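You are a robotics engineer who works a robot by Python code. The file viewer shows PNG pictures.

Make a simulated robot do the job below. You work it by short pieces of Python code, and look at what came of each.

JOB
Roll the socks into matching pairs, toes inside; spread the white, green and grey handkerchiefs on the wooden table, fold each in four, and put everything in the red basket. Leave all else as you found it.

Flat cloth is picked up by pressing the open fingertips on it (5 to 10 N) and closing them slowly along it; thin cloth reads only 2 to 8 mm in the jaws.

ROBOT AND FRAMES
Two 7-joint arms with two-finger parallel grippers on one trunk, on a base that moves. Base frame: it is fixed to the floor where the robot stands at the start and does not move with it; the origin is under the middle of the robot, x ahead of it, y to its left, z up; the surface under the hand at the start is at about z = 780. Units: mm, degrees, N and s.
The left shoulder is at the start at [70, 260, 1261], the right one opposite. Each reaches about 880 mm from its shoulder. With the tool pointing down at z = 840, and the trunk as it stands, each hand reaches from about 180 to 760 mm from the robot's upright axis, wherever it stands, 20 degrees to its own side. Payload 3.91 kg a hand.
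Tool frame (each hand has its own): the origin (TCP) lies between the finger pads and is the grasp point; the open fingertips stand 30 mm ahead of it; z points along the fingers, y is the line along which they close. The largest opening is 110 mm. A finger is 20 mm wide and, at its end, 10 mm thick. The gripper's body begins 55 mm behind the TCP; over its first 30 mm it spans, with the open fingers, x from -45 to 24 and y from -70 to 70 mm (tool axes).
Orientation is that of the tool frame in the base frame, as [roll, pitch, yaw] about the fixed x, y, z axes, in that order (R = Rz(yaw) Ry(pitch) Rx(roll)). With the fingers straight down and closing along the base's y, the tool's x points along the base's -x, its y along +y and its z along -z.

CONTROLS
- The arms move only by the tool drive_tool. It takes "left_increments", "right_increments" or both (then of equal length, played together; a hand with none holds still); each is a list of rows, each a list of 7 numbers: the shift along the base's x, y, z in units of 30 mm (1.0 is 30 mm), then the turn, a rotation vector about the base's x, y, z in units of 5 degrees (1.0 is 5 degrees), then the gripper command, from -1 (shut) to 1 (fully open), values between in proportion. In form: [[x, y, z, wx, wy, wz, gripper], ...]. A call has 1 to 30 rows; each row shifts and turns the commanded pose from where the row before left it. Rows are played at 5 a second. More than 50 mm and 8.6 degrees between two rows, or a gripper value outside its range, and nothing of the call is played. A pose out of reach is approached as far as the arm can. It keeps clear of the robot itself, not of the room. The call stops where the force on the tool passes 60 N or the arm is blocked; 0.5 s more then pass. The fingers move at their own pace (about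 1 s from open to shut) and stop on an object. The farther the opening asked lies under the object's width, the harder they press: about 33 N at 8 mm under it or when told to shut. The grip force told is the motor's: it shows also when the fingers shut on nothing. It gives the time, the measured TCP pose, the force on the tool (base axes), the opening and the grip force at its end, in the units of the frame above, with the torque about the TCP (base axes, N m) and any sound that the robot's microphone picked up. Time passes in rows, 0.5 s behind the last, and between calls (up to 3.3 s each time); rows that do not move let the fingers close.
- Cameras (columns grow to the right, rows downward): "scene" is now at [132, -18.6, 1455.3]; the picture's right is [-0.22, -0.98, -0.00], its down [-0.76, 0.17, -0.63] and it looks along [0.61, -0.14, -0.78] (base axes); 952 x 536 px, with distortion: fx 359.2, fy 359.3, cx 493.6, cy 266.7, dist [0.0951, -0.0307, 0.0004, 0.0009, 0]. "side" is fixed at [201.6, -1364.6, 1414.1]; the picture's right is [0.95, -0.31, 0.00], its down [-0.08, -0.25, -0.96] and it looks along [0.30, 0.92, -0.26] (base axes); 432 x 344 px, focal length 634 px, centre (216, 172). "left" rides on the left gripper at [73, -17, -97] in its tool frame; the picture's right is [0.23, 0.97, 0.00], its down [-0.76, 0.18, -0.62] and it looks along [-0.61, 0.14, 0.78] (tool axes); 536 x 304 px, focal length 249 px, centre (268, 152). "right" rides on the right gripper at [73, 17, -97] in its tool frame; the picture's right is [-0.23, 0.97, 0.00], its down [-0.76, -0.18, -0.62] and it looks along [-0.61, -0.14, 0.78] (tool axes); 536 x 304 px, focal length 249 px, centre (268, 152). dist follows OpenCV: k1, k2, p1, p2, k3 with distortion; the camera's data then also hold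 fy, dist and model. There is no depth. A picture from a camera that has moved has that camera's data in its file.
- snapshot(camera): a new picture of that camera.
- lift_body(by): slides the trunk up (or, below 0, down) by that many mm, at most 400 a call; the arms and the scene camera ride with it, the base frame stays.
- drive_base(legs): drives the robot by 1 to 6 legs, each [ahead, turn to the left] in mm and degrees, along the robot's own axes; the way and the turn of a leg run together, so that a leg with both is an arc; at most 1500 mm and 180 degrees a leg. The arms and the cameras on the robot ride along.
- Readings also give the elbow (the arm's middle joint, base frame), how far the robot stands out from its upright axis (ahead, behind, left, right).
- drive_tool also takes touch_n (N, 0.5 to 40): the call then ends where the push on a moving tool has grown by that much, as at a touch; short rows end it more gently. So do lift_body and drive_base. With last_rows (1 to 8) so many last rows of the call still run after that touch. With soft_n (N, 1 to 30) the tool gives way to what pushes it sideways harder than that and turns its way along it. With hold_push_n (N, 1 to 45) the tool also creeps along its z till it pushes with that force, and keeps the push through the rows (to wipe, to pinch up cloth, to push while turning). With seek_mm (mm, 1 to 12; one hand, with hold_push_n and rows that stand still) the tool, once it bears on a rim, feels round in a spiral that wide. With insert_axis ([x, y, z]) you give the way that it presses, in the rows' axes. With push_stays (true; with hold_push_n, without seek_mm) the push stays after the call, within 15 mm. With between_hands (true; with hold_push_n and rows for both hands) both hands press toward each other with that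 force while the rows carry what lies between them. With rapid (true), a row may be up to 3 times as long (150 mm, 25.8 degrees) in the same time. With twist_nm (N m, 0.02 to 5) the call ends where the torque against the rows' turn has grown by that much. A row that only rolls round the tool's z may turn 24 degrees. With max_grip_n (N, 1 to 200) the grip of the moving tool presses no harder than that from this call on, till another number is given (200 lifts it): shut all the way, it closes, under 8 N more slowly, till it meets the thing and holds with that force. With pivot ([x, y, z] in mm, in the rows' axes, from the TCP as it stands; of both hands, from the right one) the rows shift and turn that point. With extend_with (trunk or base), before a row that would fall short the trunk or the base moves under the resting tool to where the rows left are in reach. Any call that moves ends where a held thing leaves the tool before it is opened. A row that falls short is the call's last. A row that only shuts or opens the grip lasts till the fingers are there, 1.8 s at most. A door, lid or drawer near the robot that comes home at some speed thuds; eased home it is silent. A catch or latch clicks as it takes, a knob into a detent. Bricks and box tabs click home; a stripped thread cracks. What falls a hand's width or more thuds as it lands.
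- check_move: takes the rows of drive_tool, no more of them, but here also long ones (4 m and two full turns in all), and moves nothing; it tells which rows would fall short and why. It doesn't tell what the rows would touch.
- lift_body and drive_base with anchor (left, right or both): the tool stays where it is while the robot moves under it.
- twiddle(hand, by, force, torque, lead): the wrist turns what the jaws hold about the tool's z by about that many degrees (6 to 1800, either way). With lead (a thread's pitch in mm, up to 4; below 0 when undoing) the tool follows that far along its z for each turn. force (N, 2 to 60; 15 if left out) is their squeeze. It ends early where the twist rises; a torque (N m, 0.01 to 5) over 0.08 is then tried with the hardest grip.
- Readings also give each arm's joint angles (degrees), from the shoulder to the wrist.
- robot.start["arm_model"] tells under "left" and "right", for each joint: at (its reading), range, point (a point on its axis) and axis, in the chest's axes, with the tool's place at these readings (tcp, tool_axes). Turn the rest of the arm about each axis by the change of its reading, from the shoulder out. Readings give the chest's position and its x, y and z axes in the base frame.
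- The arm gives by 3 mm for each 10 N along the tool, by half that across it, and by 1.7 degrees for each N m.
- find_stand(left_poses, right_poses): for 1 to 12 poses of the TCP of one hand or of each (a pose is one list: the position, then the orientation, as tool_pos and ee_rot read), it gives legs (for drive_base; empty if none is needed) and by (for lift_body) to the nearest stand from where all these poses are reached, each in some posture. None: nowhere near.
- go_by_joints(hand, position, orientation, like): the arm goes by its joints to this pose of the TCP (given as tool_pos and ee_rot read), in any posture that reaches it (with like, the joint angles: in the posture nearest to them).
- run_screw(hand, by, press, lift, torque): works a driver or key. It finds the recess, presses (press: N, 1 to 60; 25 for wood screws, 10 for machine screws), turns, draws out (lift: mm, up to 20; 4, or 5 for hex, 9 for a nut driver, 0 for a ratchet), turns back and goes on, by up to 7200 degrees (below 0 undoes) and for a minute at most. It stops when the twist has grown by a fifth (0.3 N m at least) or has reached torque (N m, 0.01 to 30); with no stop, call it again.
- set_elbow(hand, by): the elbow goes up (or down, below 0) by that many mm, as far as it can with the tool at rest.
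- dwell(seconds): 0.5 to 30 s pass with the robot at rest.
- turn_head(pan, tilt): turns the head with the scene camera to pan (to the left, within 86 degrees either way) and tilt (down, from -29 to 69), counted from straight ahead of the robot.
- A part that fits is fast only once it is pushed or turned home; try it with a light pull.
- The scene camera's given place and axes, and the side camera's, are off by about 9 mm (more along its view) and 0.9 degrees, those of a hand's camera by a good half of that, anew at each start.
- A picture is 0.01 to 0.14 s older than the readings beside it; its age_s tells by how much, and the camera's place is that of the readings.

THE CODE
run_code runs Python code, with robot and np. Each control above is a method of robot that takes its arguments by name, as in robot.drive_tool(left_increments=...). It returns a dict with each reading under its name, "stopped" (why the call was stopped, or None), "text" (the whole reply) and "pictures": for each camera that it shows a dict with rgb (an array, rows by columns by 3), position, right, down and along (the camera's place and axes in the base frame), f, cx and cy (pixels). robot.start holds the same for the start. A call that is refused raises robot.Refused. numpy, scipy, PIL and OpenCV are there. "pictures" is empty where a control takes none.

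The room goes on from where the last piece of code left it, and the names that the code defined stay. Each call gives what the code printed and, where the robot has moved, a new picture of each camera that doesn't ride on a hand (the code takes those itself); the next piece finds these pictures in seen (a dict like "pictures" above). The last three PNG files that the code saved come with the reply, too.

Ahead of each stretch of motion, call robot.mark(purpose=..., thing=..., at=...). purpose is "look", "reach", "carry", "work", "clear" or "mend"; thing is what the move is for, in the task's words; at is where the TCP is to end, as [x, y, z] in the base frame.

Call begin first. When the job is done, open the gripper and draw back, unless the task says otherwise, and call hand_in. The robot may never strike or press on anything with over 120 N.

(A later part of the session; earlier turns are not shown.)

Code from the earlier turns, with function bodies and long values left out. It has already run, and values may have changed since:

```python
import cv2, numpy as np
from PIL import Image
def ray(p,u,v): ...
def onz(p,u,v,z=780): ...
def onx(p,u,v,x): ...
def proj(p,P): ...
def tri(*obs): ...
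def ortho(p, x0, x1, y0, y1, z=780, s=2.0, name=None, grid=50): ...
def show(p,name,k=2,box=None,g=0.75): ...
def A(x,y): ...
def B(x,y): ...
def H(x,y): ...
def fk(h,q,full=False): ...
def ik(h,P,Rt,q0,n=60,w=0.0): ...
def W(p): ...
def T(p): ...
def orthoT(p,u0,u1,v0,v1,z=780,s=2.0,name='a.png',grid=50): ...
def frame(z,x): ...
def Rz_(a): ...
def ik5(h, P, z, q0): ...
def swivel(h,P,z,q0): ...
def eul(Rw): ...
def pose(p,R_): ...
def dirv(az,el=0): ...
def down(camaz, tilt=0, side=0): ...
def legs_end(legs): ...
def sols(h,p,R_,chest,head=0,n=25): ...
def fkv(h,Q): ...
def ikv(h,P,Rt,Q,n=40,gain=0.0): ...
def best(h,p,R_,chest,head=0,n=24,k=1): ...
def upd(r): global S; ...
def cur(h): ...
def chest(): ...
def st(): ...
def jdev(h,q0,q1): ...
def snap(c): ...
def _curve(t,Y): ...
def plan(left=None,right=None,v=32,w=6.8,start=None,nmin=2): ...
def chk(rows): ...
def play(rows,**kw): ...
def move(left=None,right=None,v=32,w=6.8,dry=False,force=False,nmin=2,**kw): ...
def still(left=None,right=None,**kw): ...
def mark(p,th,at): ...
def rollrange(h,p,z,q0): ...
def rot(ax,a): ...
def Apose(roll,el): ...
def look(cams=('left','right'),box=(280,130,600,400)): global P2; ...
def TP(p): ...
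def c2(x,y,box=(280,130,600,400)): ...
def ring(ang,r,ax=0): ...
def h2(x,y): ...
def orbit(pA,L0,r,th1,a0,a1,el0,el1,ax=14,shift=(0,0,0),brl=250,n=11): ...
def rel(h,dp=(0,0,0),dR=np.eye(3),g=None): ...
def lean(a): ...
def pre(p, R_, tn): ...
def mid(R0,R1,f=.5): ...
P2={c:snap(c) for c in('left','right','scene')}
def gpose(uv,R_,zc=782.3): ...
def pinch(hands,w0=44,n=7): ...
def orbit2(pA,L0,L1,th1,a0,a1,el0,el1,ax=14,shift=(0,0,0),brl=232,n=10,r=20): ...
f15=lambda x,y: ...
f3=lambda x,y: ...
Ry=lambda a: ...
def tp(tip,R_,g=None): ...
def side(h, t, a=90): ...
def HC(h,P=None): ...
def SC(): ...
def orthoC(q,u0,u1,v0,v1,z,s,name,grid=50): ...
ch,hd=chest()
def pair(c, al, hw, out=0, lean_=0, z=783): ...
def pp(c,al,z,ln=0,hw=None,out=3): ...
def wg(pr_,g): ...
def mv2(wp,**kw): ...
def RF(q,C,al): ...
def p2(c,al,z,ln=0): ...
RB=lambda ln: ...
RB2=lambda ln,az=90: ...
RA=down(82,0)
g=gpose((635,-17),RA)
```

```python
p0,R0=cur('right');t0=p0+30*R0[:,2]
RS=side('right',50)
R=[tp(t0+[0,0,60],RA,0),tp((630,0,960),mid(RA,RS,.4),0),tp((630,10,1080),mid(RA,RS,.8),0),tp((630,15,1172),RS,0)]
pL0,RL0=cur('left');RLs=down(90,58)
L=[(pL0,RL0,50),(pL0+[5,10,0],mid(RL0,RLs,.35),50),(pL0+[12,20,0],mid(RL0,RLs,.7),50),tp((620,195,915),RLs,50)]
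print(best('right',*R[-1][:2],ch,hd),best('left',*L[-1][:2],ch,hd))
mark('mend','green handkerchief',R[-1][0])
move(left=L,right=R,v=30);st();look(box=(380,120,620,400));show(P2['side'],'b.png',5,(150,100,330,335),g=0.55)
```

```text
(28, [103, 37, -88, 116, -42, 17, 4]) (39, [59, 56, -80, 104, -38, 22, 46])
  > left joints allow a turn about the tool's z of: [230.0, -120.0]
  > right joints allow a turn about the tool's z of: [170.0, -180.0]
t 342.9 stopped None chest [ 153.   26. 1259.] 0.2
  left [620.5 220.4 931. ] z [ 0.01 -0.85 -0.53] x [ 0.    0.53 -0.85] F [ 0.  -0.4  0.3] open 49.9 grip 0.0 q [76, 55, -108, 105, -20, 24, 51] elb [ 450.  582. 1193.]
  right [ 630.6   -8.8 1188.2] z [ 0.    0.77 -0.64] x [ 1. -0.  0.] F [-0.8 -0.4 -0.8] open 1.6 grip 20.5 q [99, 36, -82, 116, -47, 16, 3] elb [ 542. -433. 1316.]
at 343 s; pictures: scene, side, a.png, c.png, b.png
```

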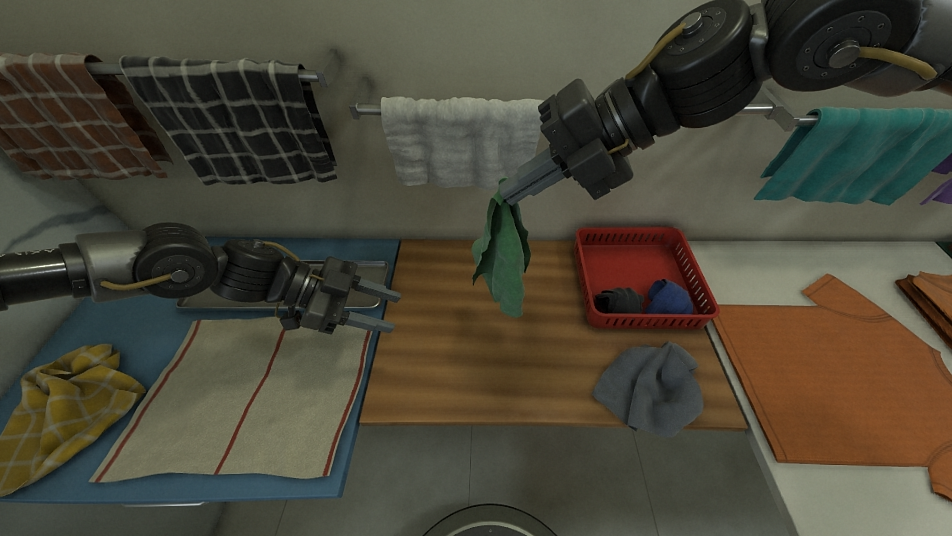

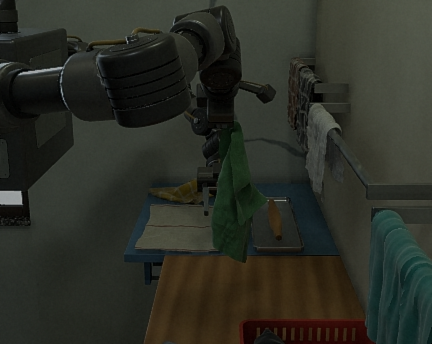

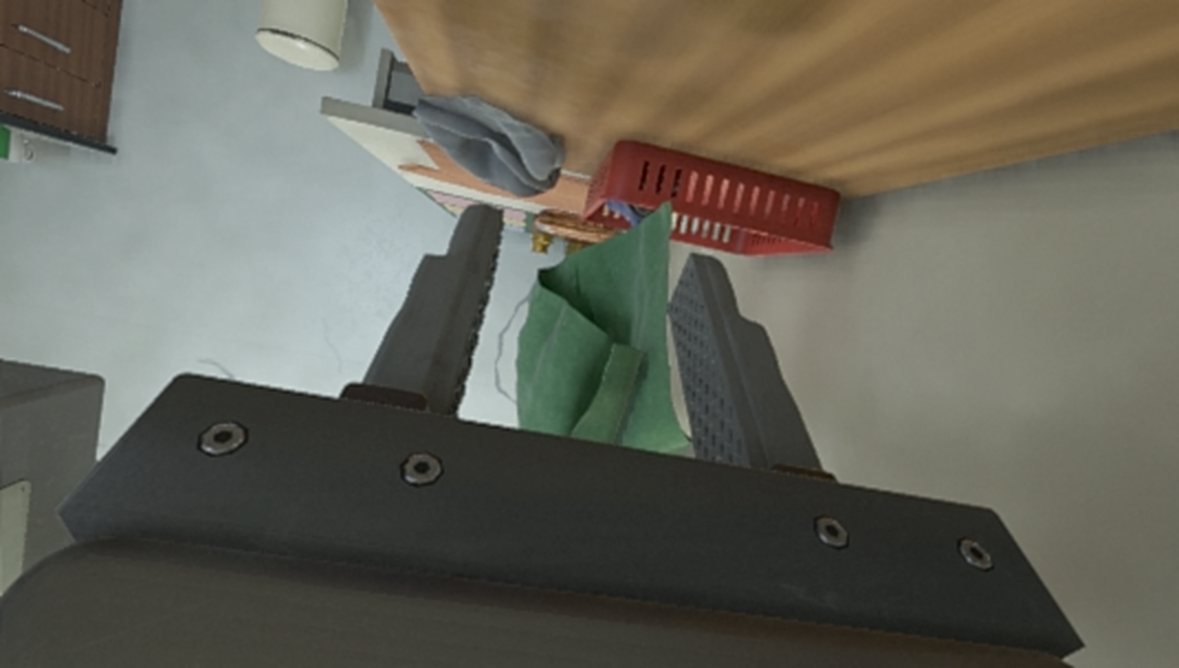

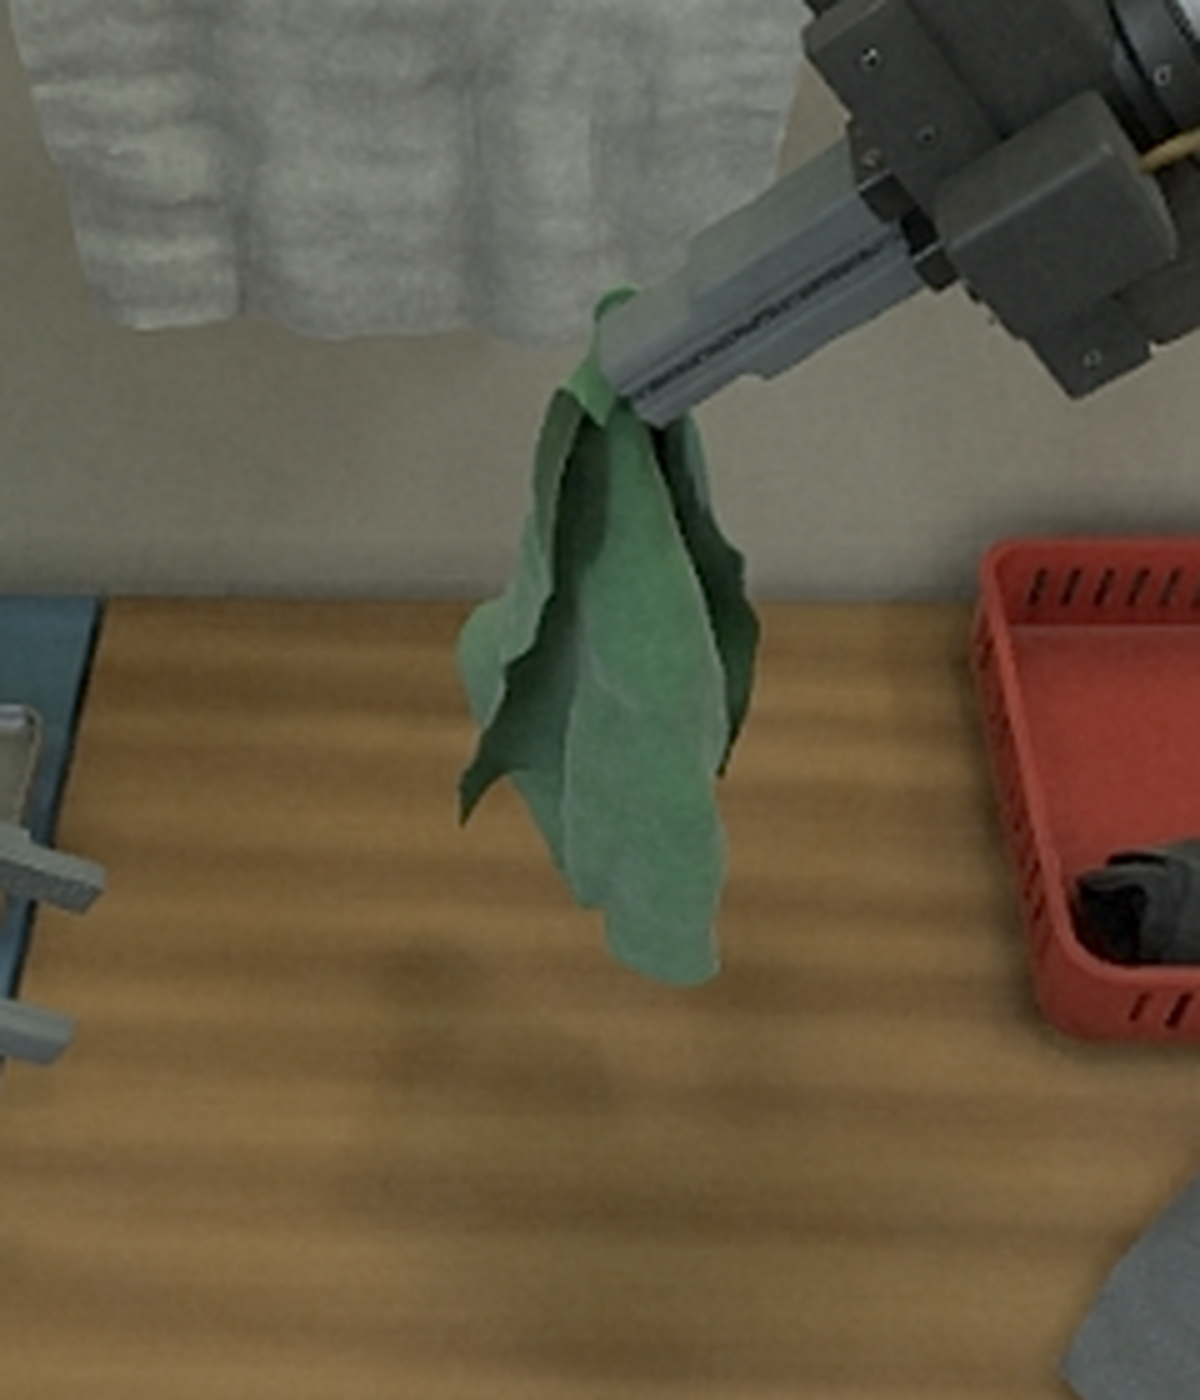

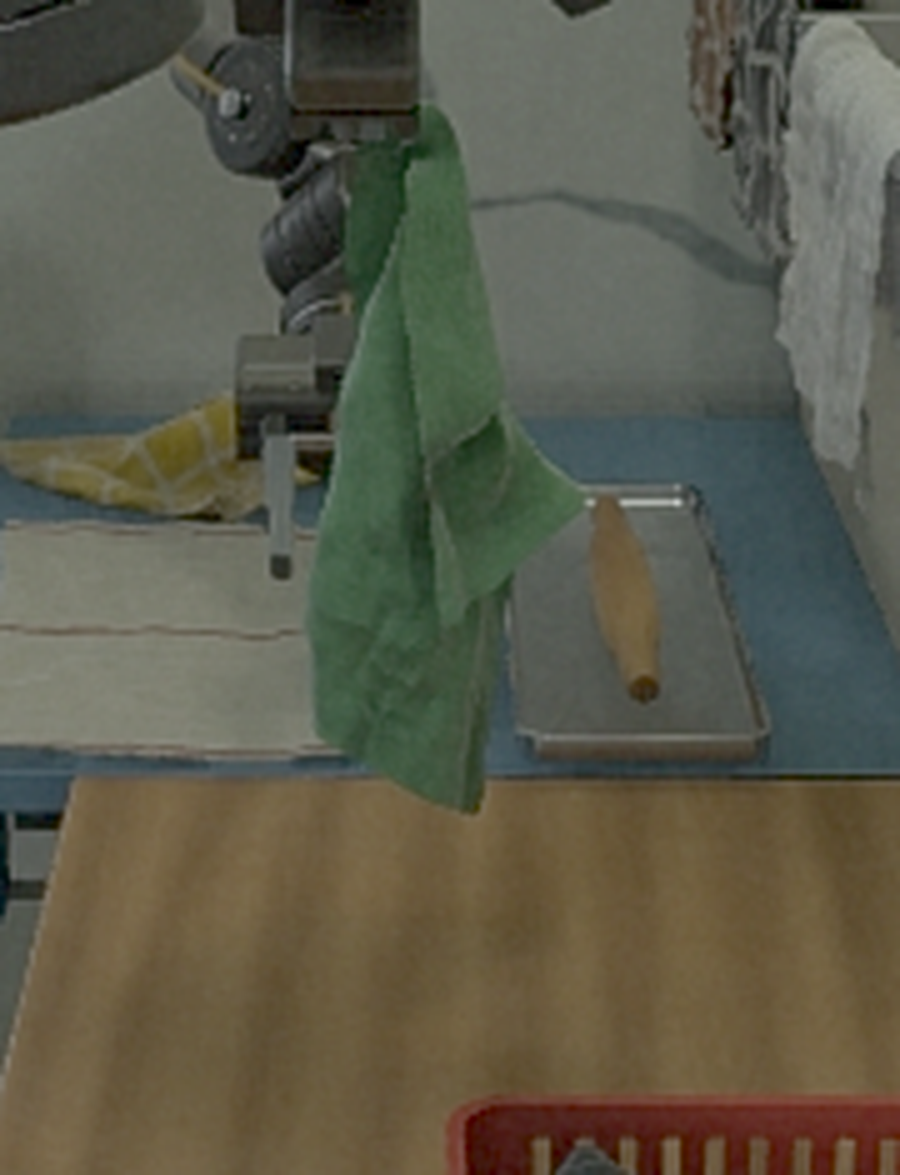

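```python
P2={c:snap(c) for c in('left','right','scene','side')}
show(P2['right'],'a.png',2.2);show(P2['side'],'b.png',8,(195,110,285,275),g=0.55)
Image.open('b.png')
show(P2['left'],'c.png',8,(215,80,335,215));Image.open('c.png').rotate(180).save('c.png')
```

```text
at 345 s; pictures: a.png, b.png, c.png
```

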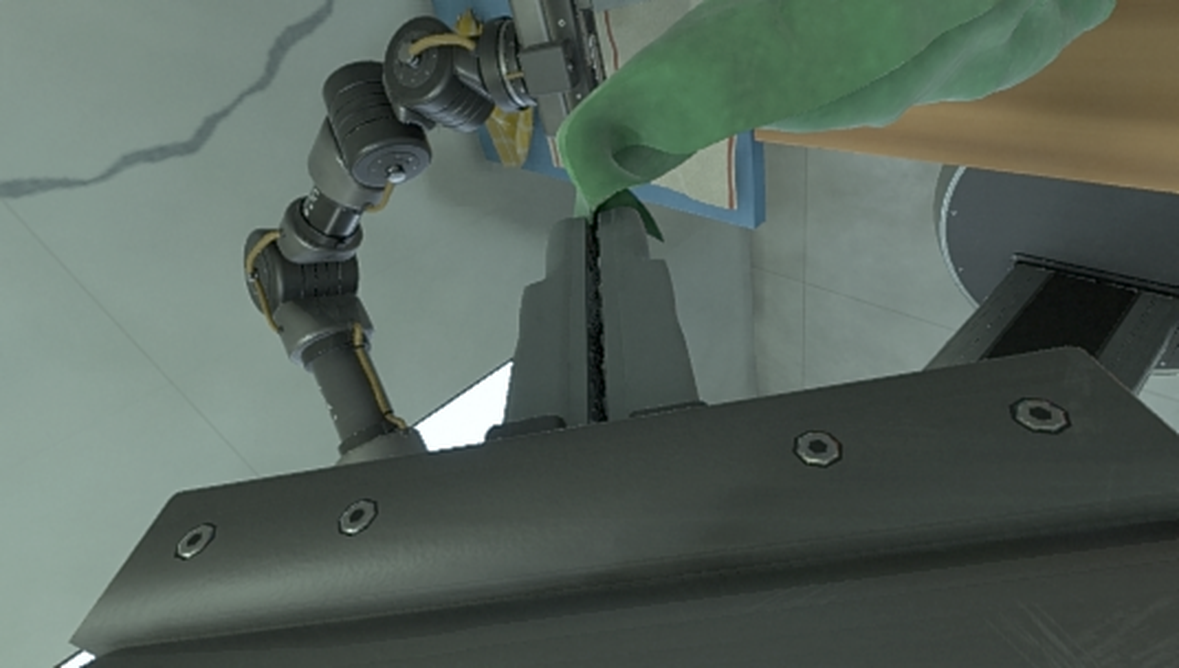

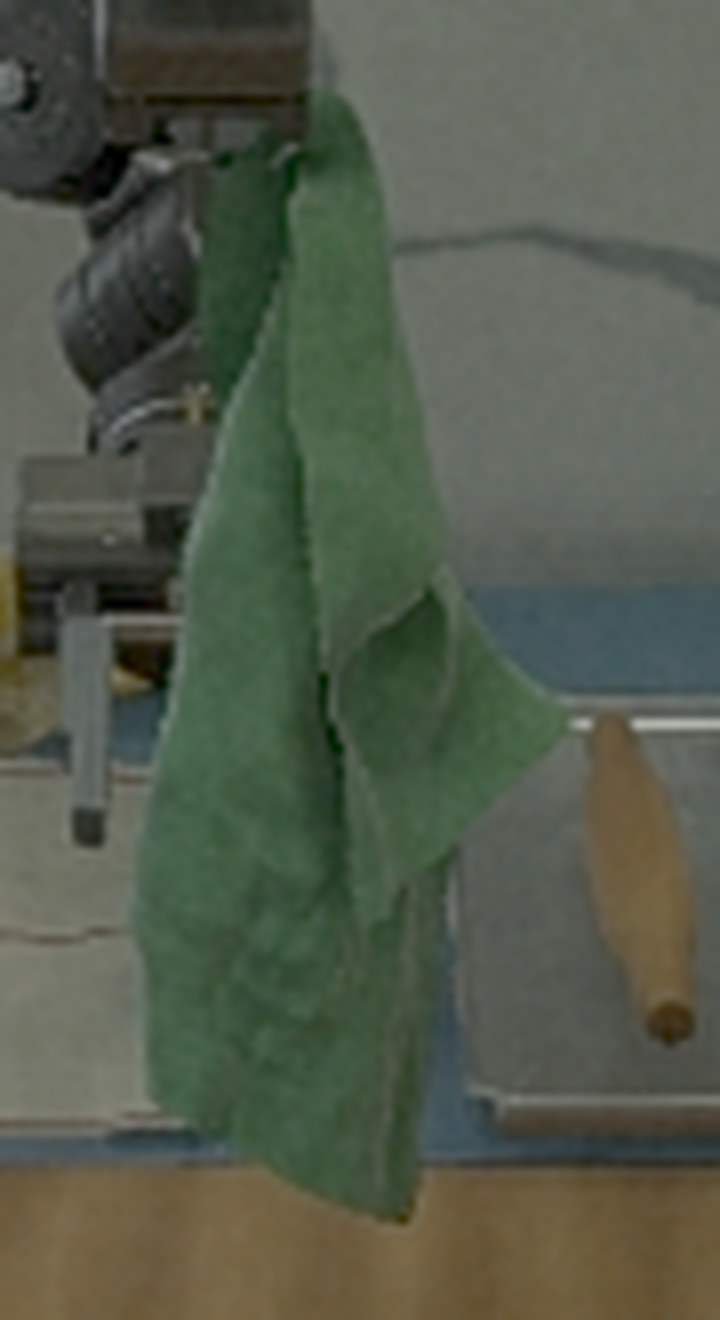

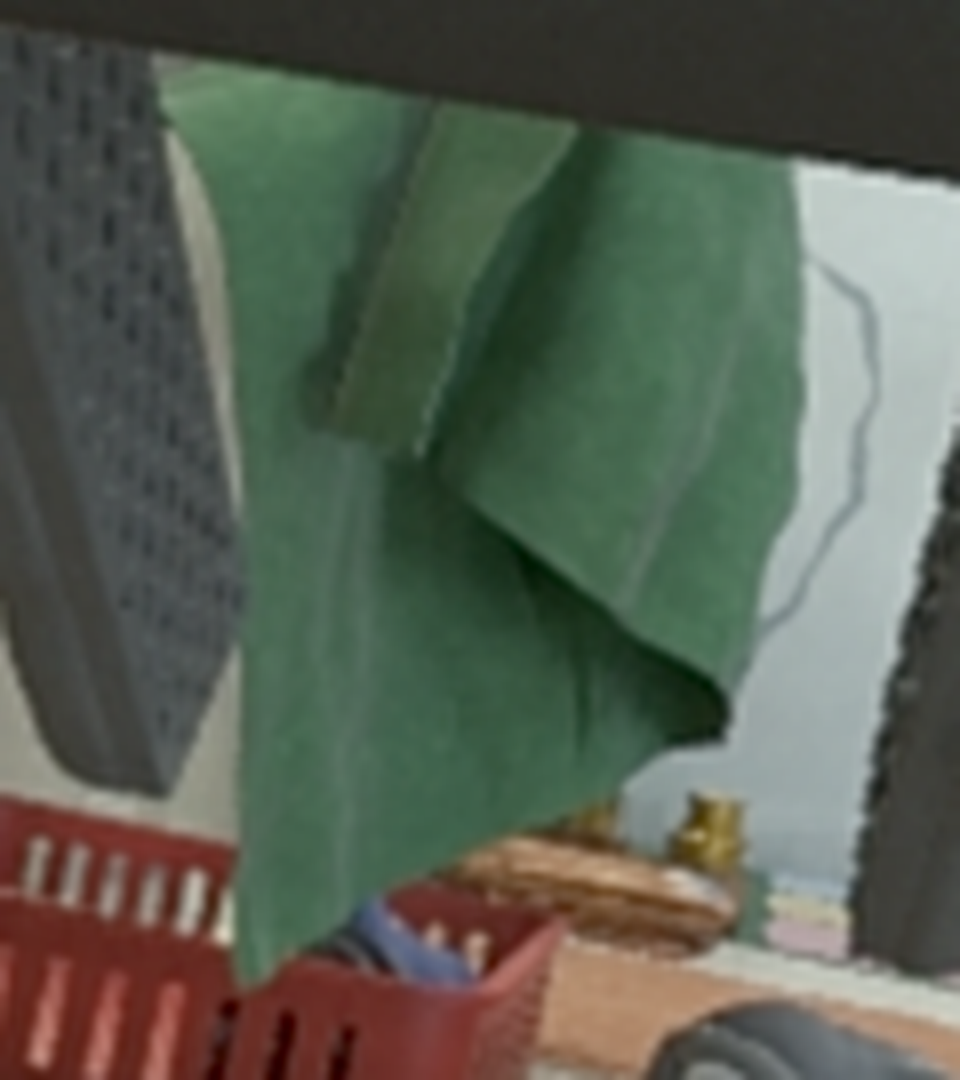

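```python
l=HC('left');sd=TP(P2['side']);sc=TP(P2['scene']);box=(380,120,620,400)
s8=lambda x,y:(195+(x+.5)/8-.5,110+(y+.5)/8-.5)
l8=lambda x,y:(215+(959-x+.5)/8-.5,80+(1079-y+.5)/8-.5)
tipA=cur('right')[0]+30*cur('right')[1][:,2];print(tipA)
for nm,obs in(('bottom',[(l,*l8(248,990)),(sd,*s8(400,1222))]),('wall',[(l,*l8(162,115)),(sd,*s8(570,715))]),('flap1',[(l,*l8(425,457)),(sc,*c2(462,826,box))]),('flap2',[(l,*l8(325,428)),(sc,*c2(462,826,box))]),('front',[(l,*l8(722,720)),(sd,*s8(152,1095))]),('front',[(l,*l8(722,720)),(sc,*c2(670,985,box))])):
    X,e_=tri(*obs);print(nm,X.round(),e_,round(np.linalg.norm(X-tipA)))
show(P2['scene'],'a.png',9,(450,170,560,330),g=0.55)
```

```text
[ 630.67520328   14.19035395 1168.95662829]
bottom [677.  38. 870.] [1.4, 1.4] 304
wall [ 720.   36. 1008.] [4.7, 4.7] 185
flap1 [655.  66. 949.] [3.8, 3.8] 227
flap2 [665.  69. 947.] [10.1, 10.1] 231
front [613.  -6. 924.] [0.2, 0.2] 247
front [609.  -6. 921.] [4.2, 4.2] 249
at 345 s; pictures: a.png
```

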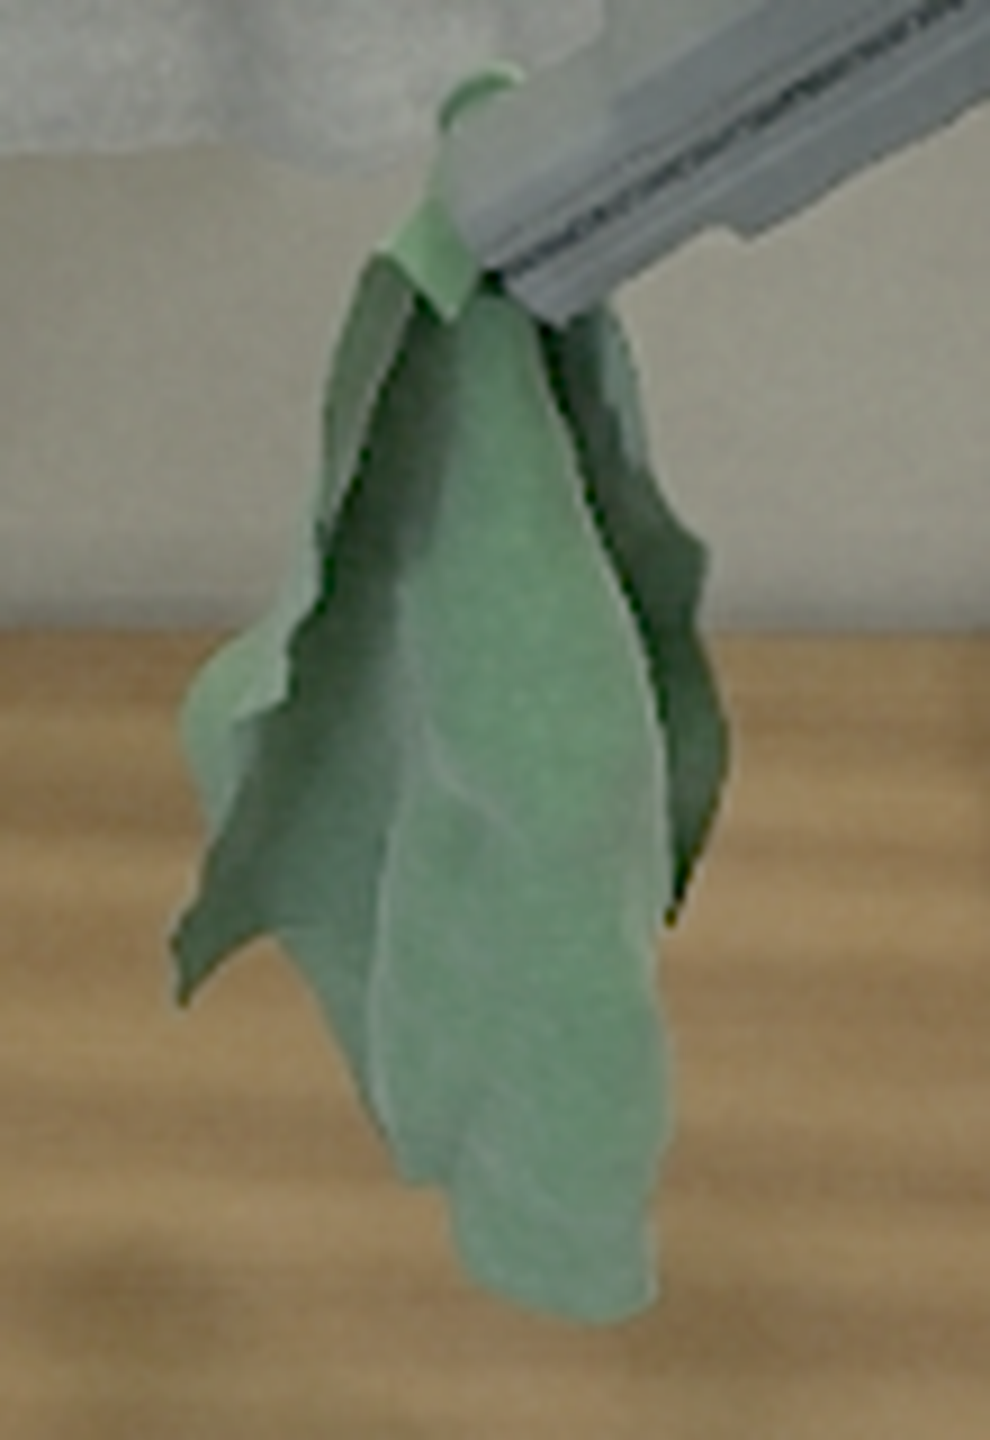

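```python
RLc=down(112,70);zc=RLc[:,2]
cor=np.array([657,66,960.])
x=tp(cor-42*zc,RLc,40);print(best('left',x[0],x[1],ch,hd))
mark('mend','green handkerchief',tp(cor+14*zc,RLc)[0])
move(left=[x],v=26);st();look(box=(420,220,560,340));show(P2['left'],'b.png',6,(190,30,370,215))
```

```text
(24, [32, 44, -45, 119, -37, -8, 57])
  > left joints allow a turn about the tool's z of: [240.0, -110.0]
t 346.2 stopped None chest [ 153.   26. 1259.] 0.2
  left [631.2 128.2 985.2] z [ 0.35 -0.87 -0.34] x [-0.13  0.32 -0.94] F [-0.1 -0.4  0.1] open 41.9 grip 0.0 q [67, 52, -100, 120, -1, -6, 64] elb [ 455.  567. 1153.]
  right [ 630.5   -9.  1187.9] z [ 0.    0.77 -0.64] x [ 1.   -0.    0.01] F [-0.6 -0.4 -0.5] open 1.6 grip 20.2 q [99, 36, -82, 116, -47, 16, 2] elb [ 542. -433. 1315.]
at 346 s; pictures: scene, side, a.png, c.png, b.png
```

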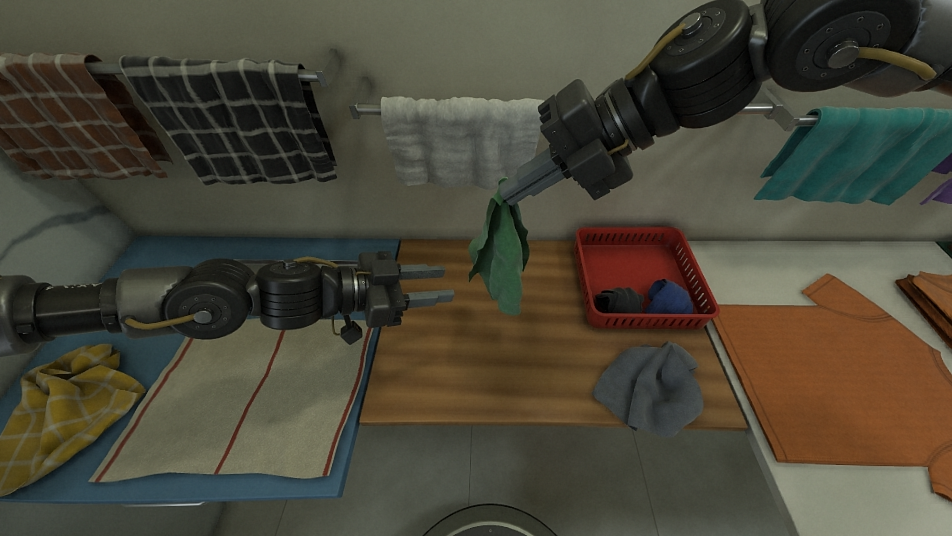

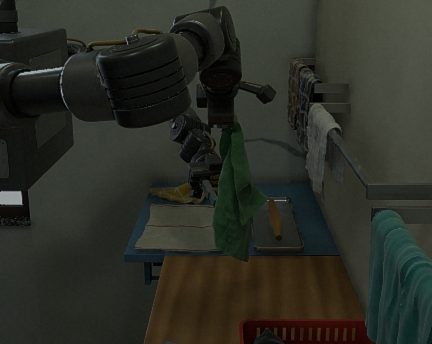

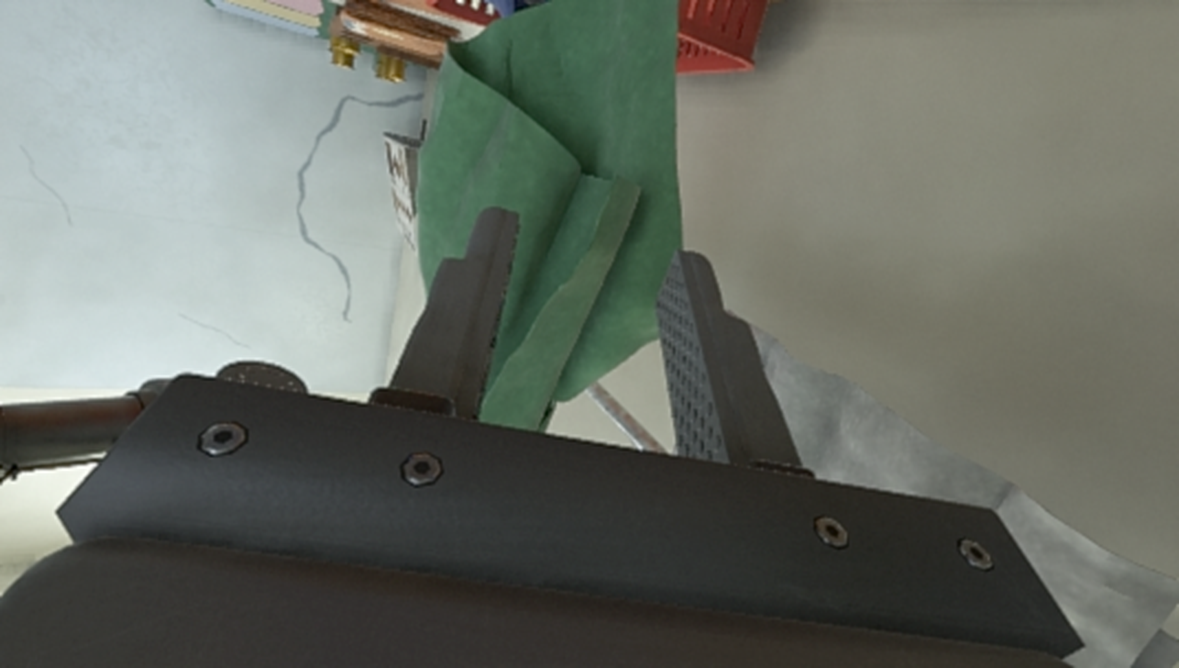

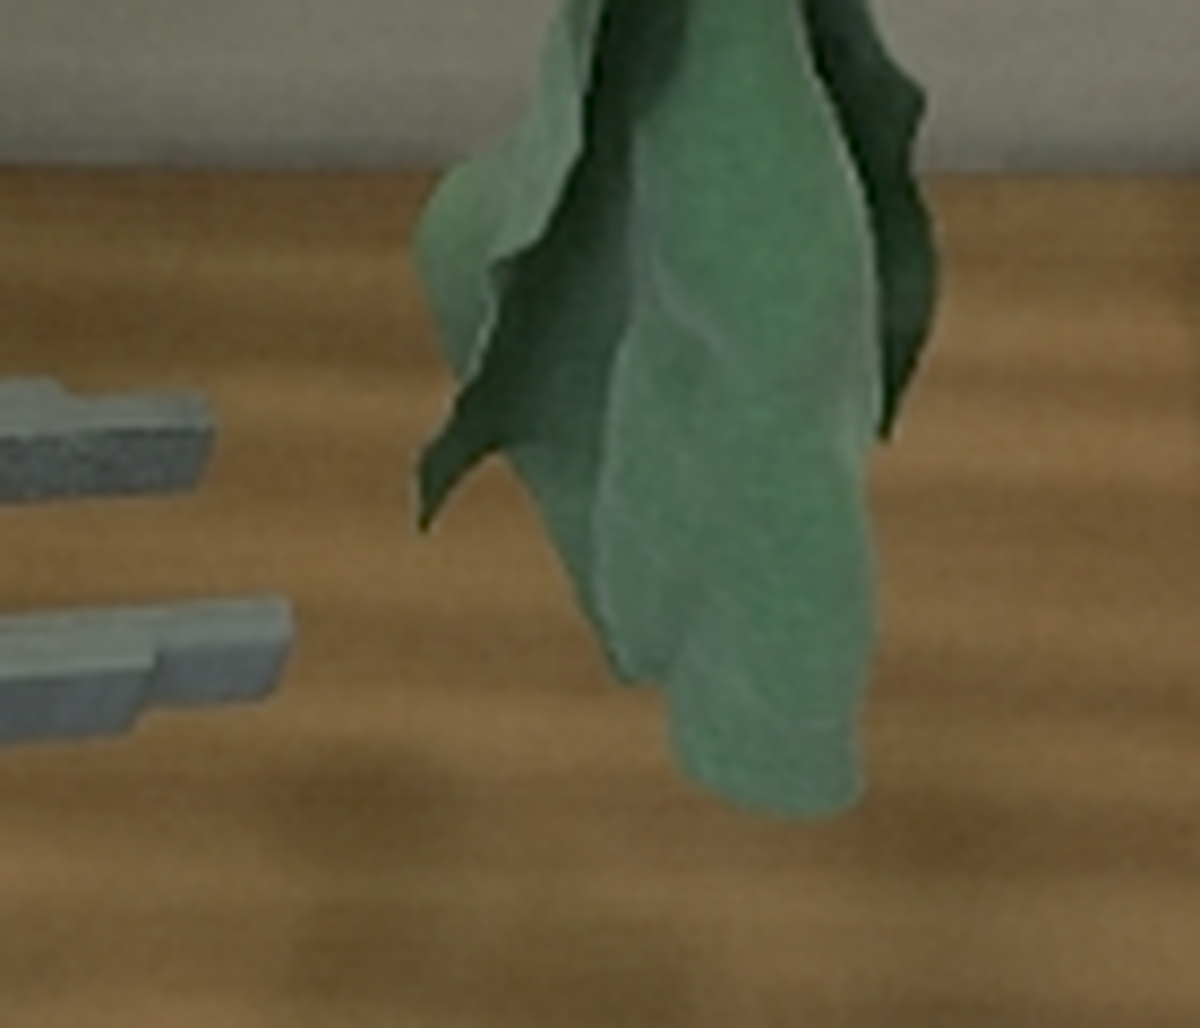

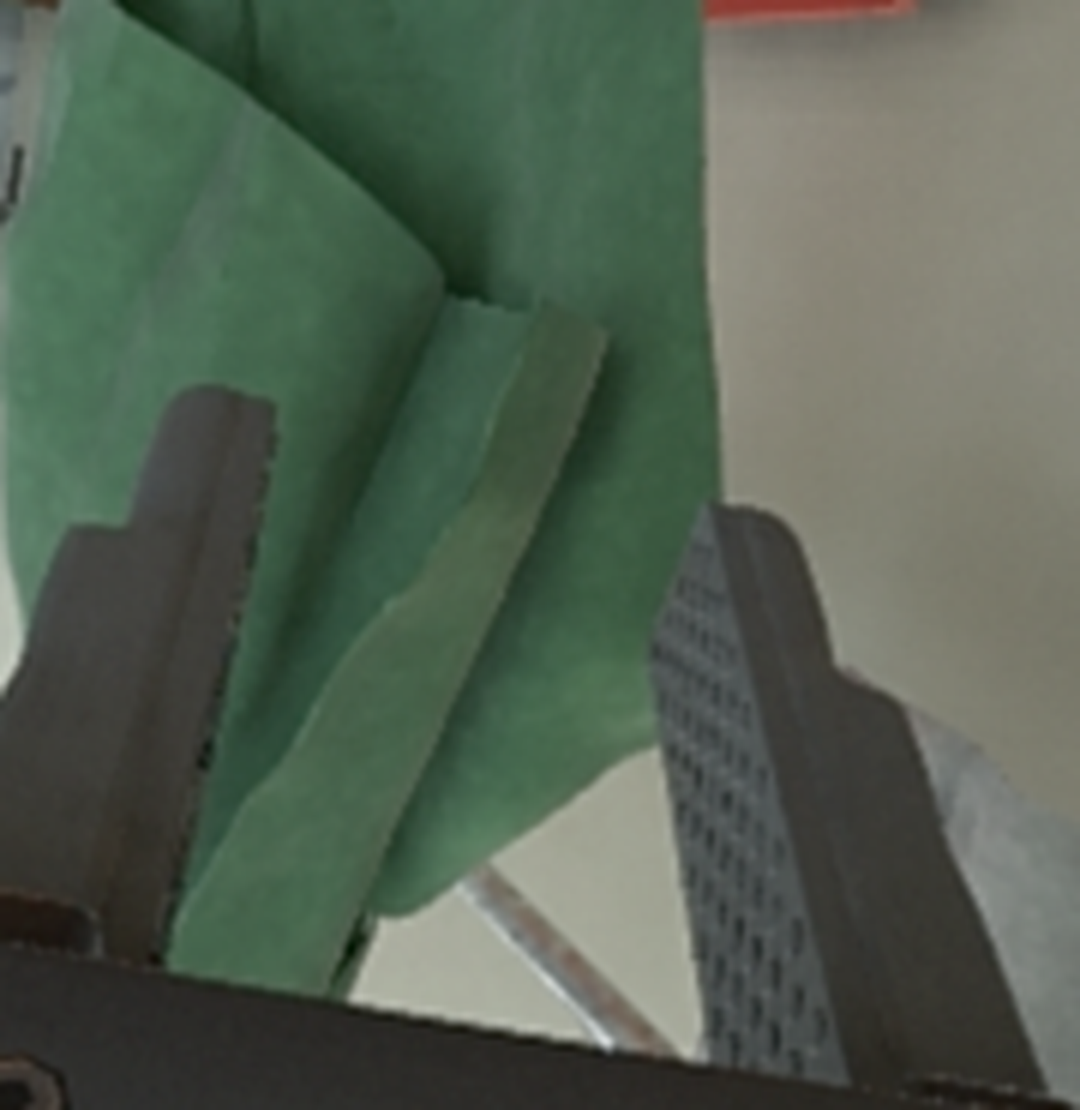

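```python
l=HC('left');sc=TP(P2['scene']);box=(420,220,560,340)
l6=lambda x,y:(190+(x+.5)/6-.5,30+(y+.5)/6-.5)
pL,RLn=cur('left');tipL=pL+30*RLn[:,2]
# scene offset from the near fingertip
fn=pL+RLn@np.array([0,-21-5,30]);print('finger',fn.round(),proj(sc,fn),c2(286,645,box))
sc2=dict(sc);sc2['position']=sc['position']+np.array([5,0,0])
for nm,a,b in(('corner',(540,300),(424,532)),('bend',(607,335),(420,475)),('valley',(445,285),(500,450))):
    X,e_=tri((l,*l6(*a)),(sc2,*c2(*b,box)));print(nm,X.round(),e_,'tool',(RLn.T@(X-tipL)).round())
P2={c:snap(c) for c in('left','right','scene','side')};show(P2['left'],'b.png',6,(190,30,370,215));show(P2['scene'],'c.png',1200/140,box)
```

```text
finger [617.  92. 975.] [[453.47216766 292.12887619]] (452.925, 294.80833333333334)
corner [660.  70. 953.] [0.1, 0.1] tool [ 8.  5. 42.]
bend [671.  71. 956.] [1.1, 1.1] tool [ 4. 16. 44.]
valley [665.  52. 959.] [9.2, 9.2] tool [-4.  3. 57.]
at 346 s; pictures: b.png, c.png
```

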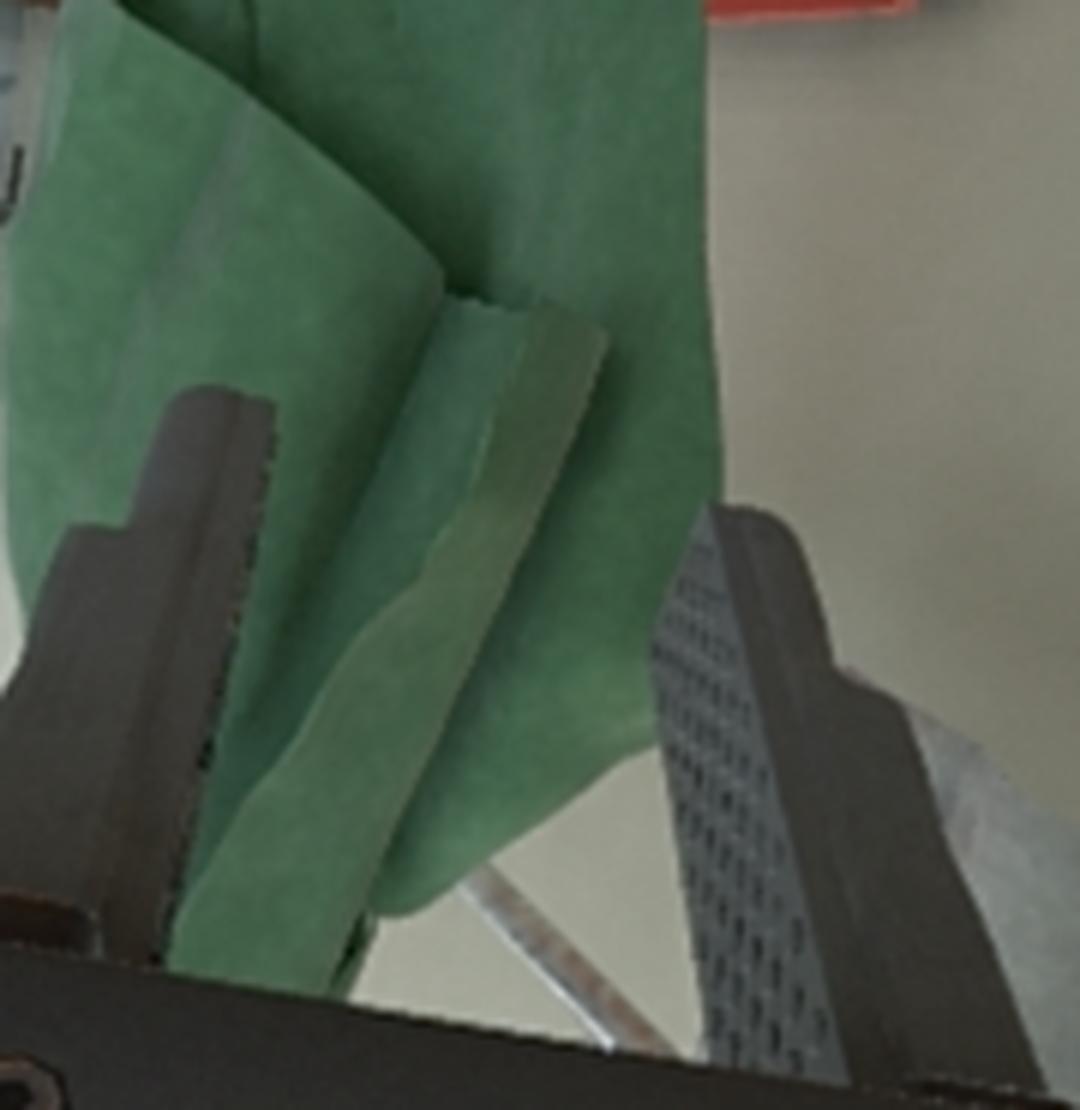

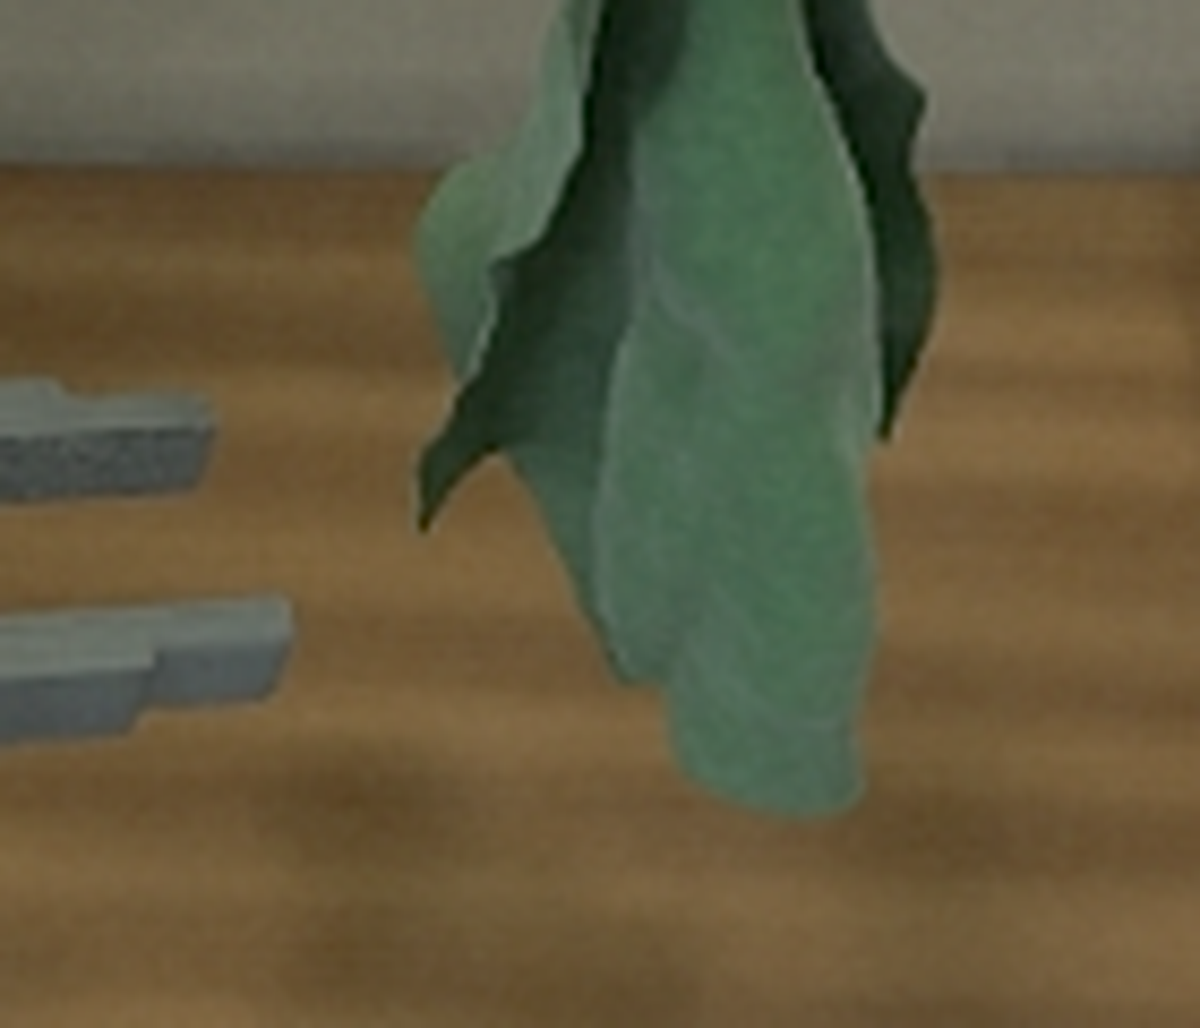

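```python
tgt=tipL+RLn@np.array([-2,9,60])
move(left=[tp(tipL+RLn@np.array([-1,8,28]),RLc,38),tp(tgt,RLc,38)],v=16)
still(left=[28,15,0,0,0]);st();look(box=(420,180,600,340))
```

```text
> left joints allow a turn about the tool's z of: [240.0, -110.0]
  > left joints allow a turn about the tool's z of: [240.0, -110.0]
t 349.1 stopped None chest [ 153.   26. 1259.] 0.2
  left [660.8  78.7 965.6] z [ 0.35 -0.87 -0.34] x [-0.13  0.32 -0.94] F [ 0.1 -0.3  0.4] open 1.6 grip 32.9 q [65, 43, -99, 112, -1, -8, 65] elb [ 491.  521. 1129.]
  right [ 630.5   -8.7 1187.9] z [ 0.    0.77 -0.64] x [ 1.   -0.    0.01] F [-0.6 -0.6 -0.4] open 1.6 grip 20.2 q [99, 36, -82, 116, -47, 16, 2] elb [ 542. -433. 1315.]
at 349 s; pictures: scene, side, a.png, b.png, c.png
```

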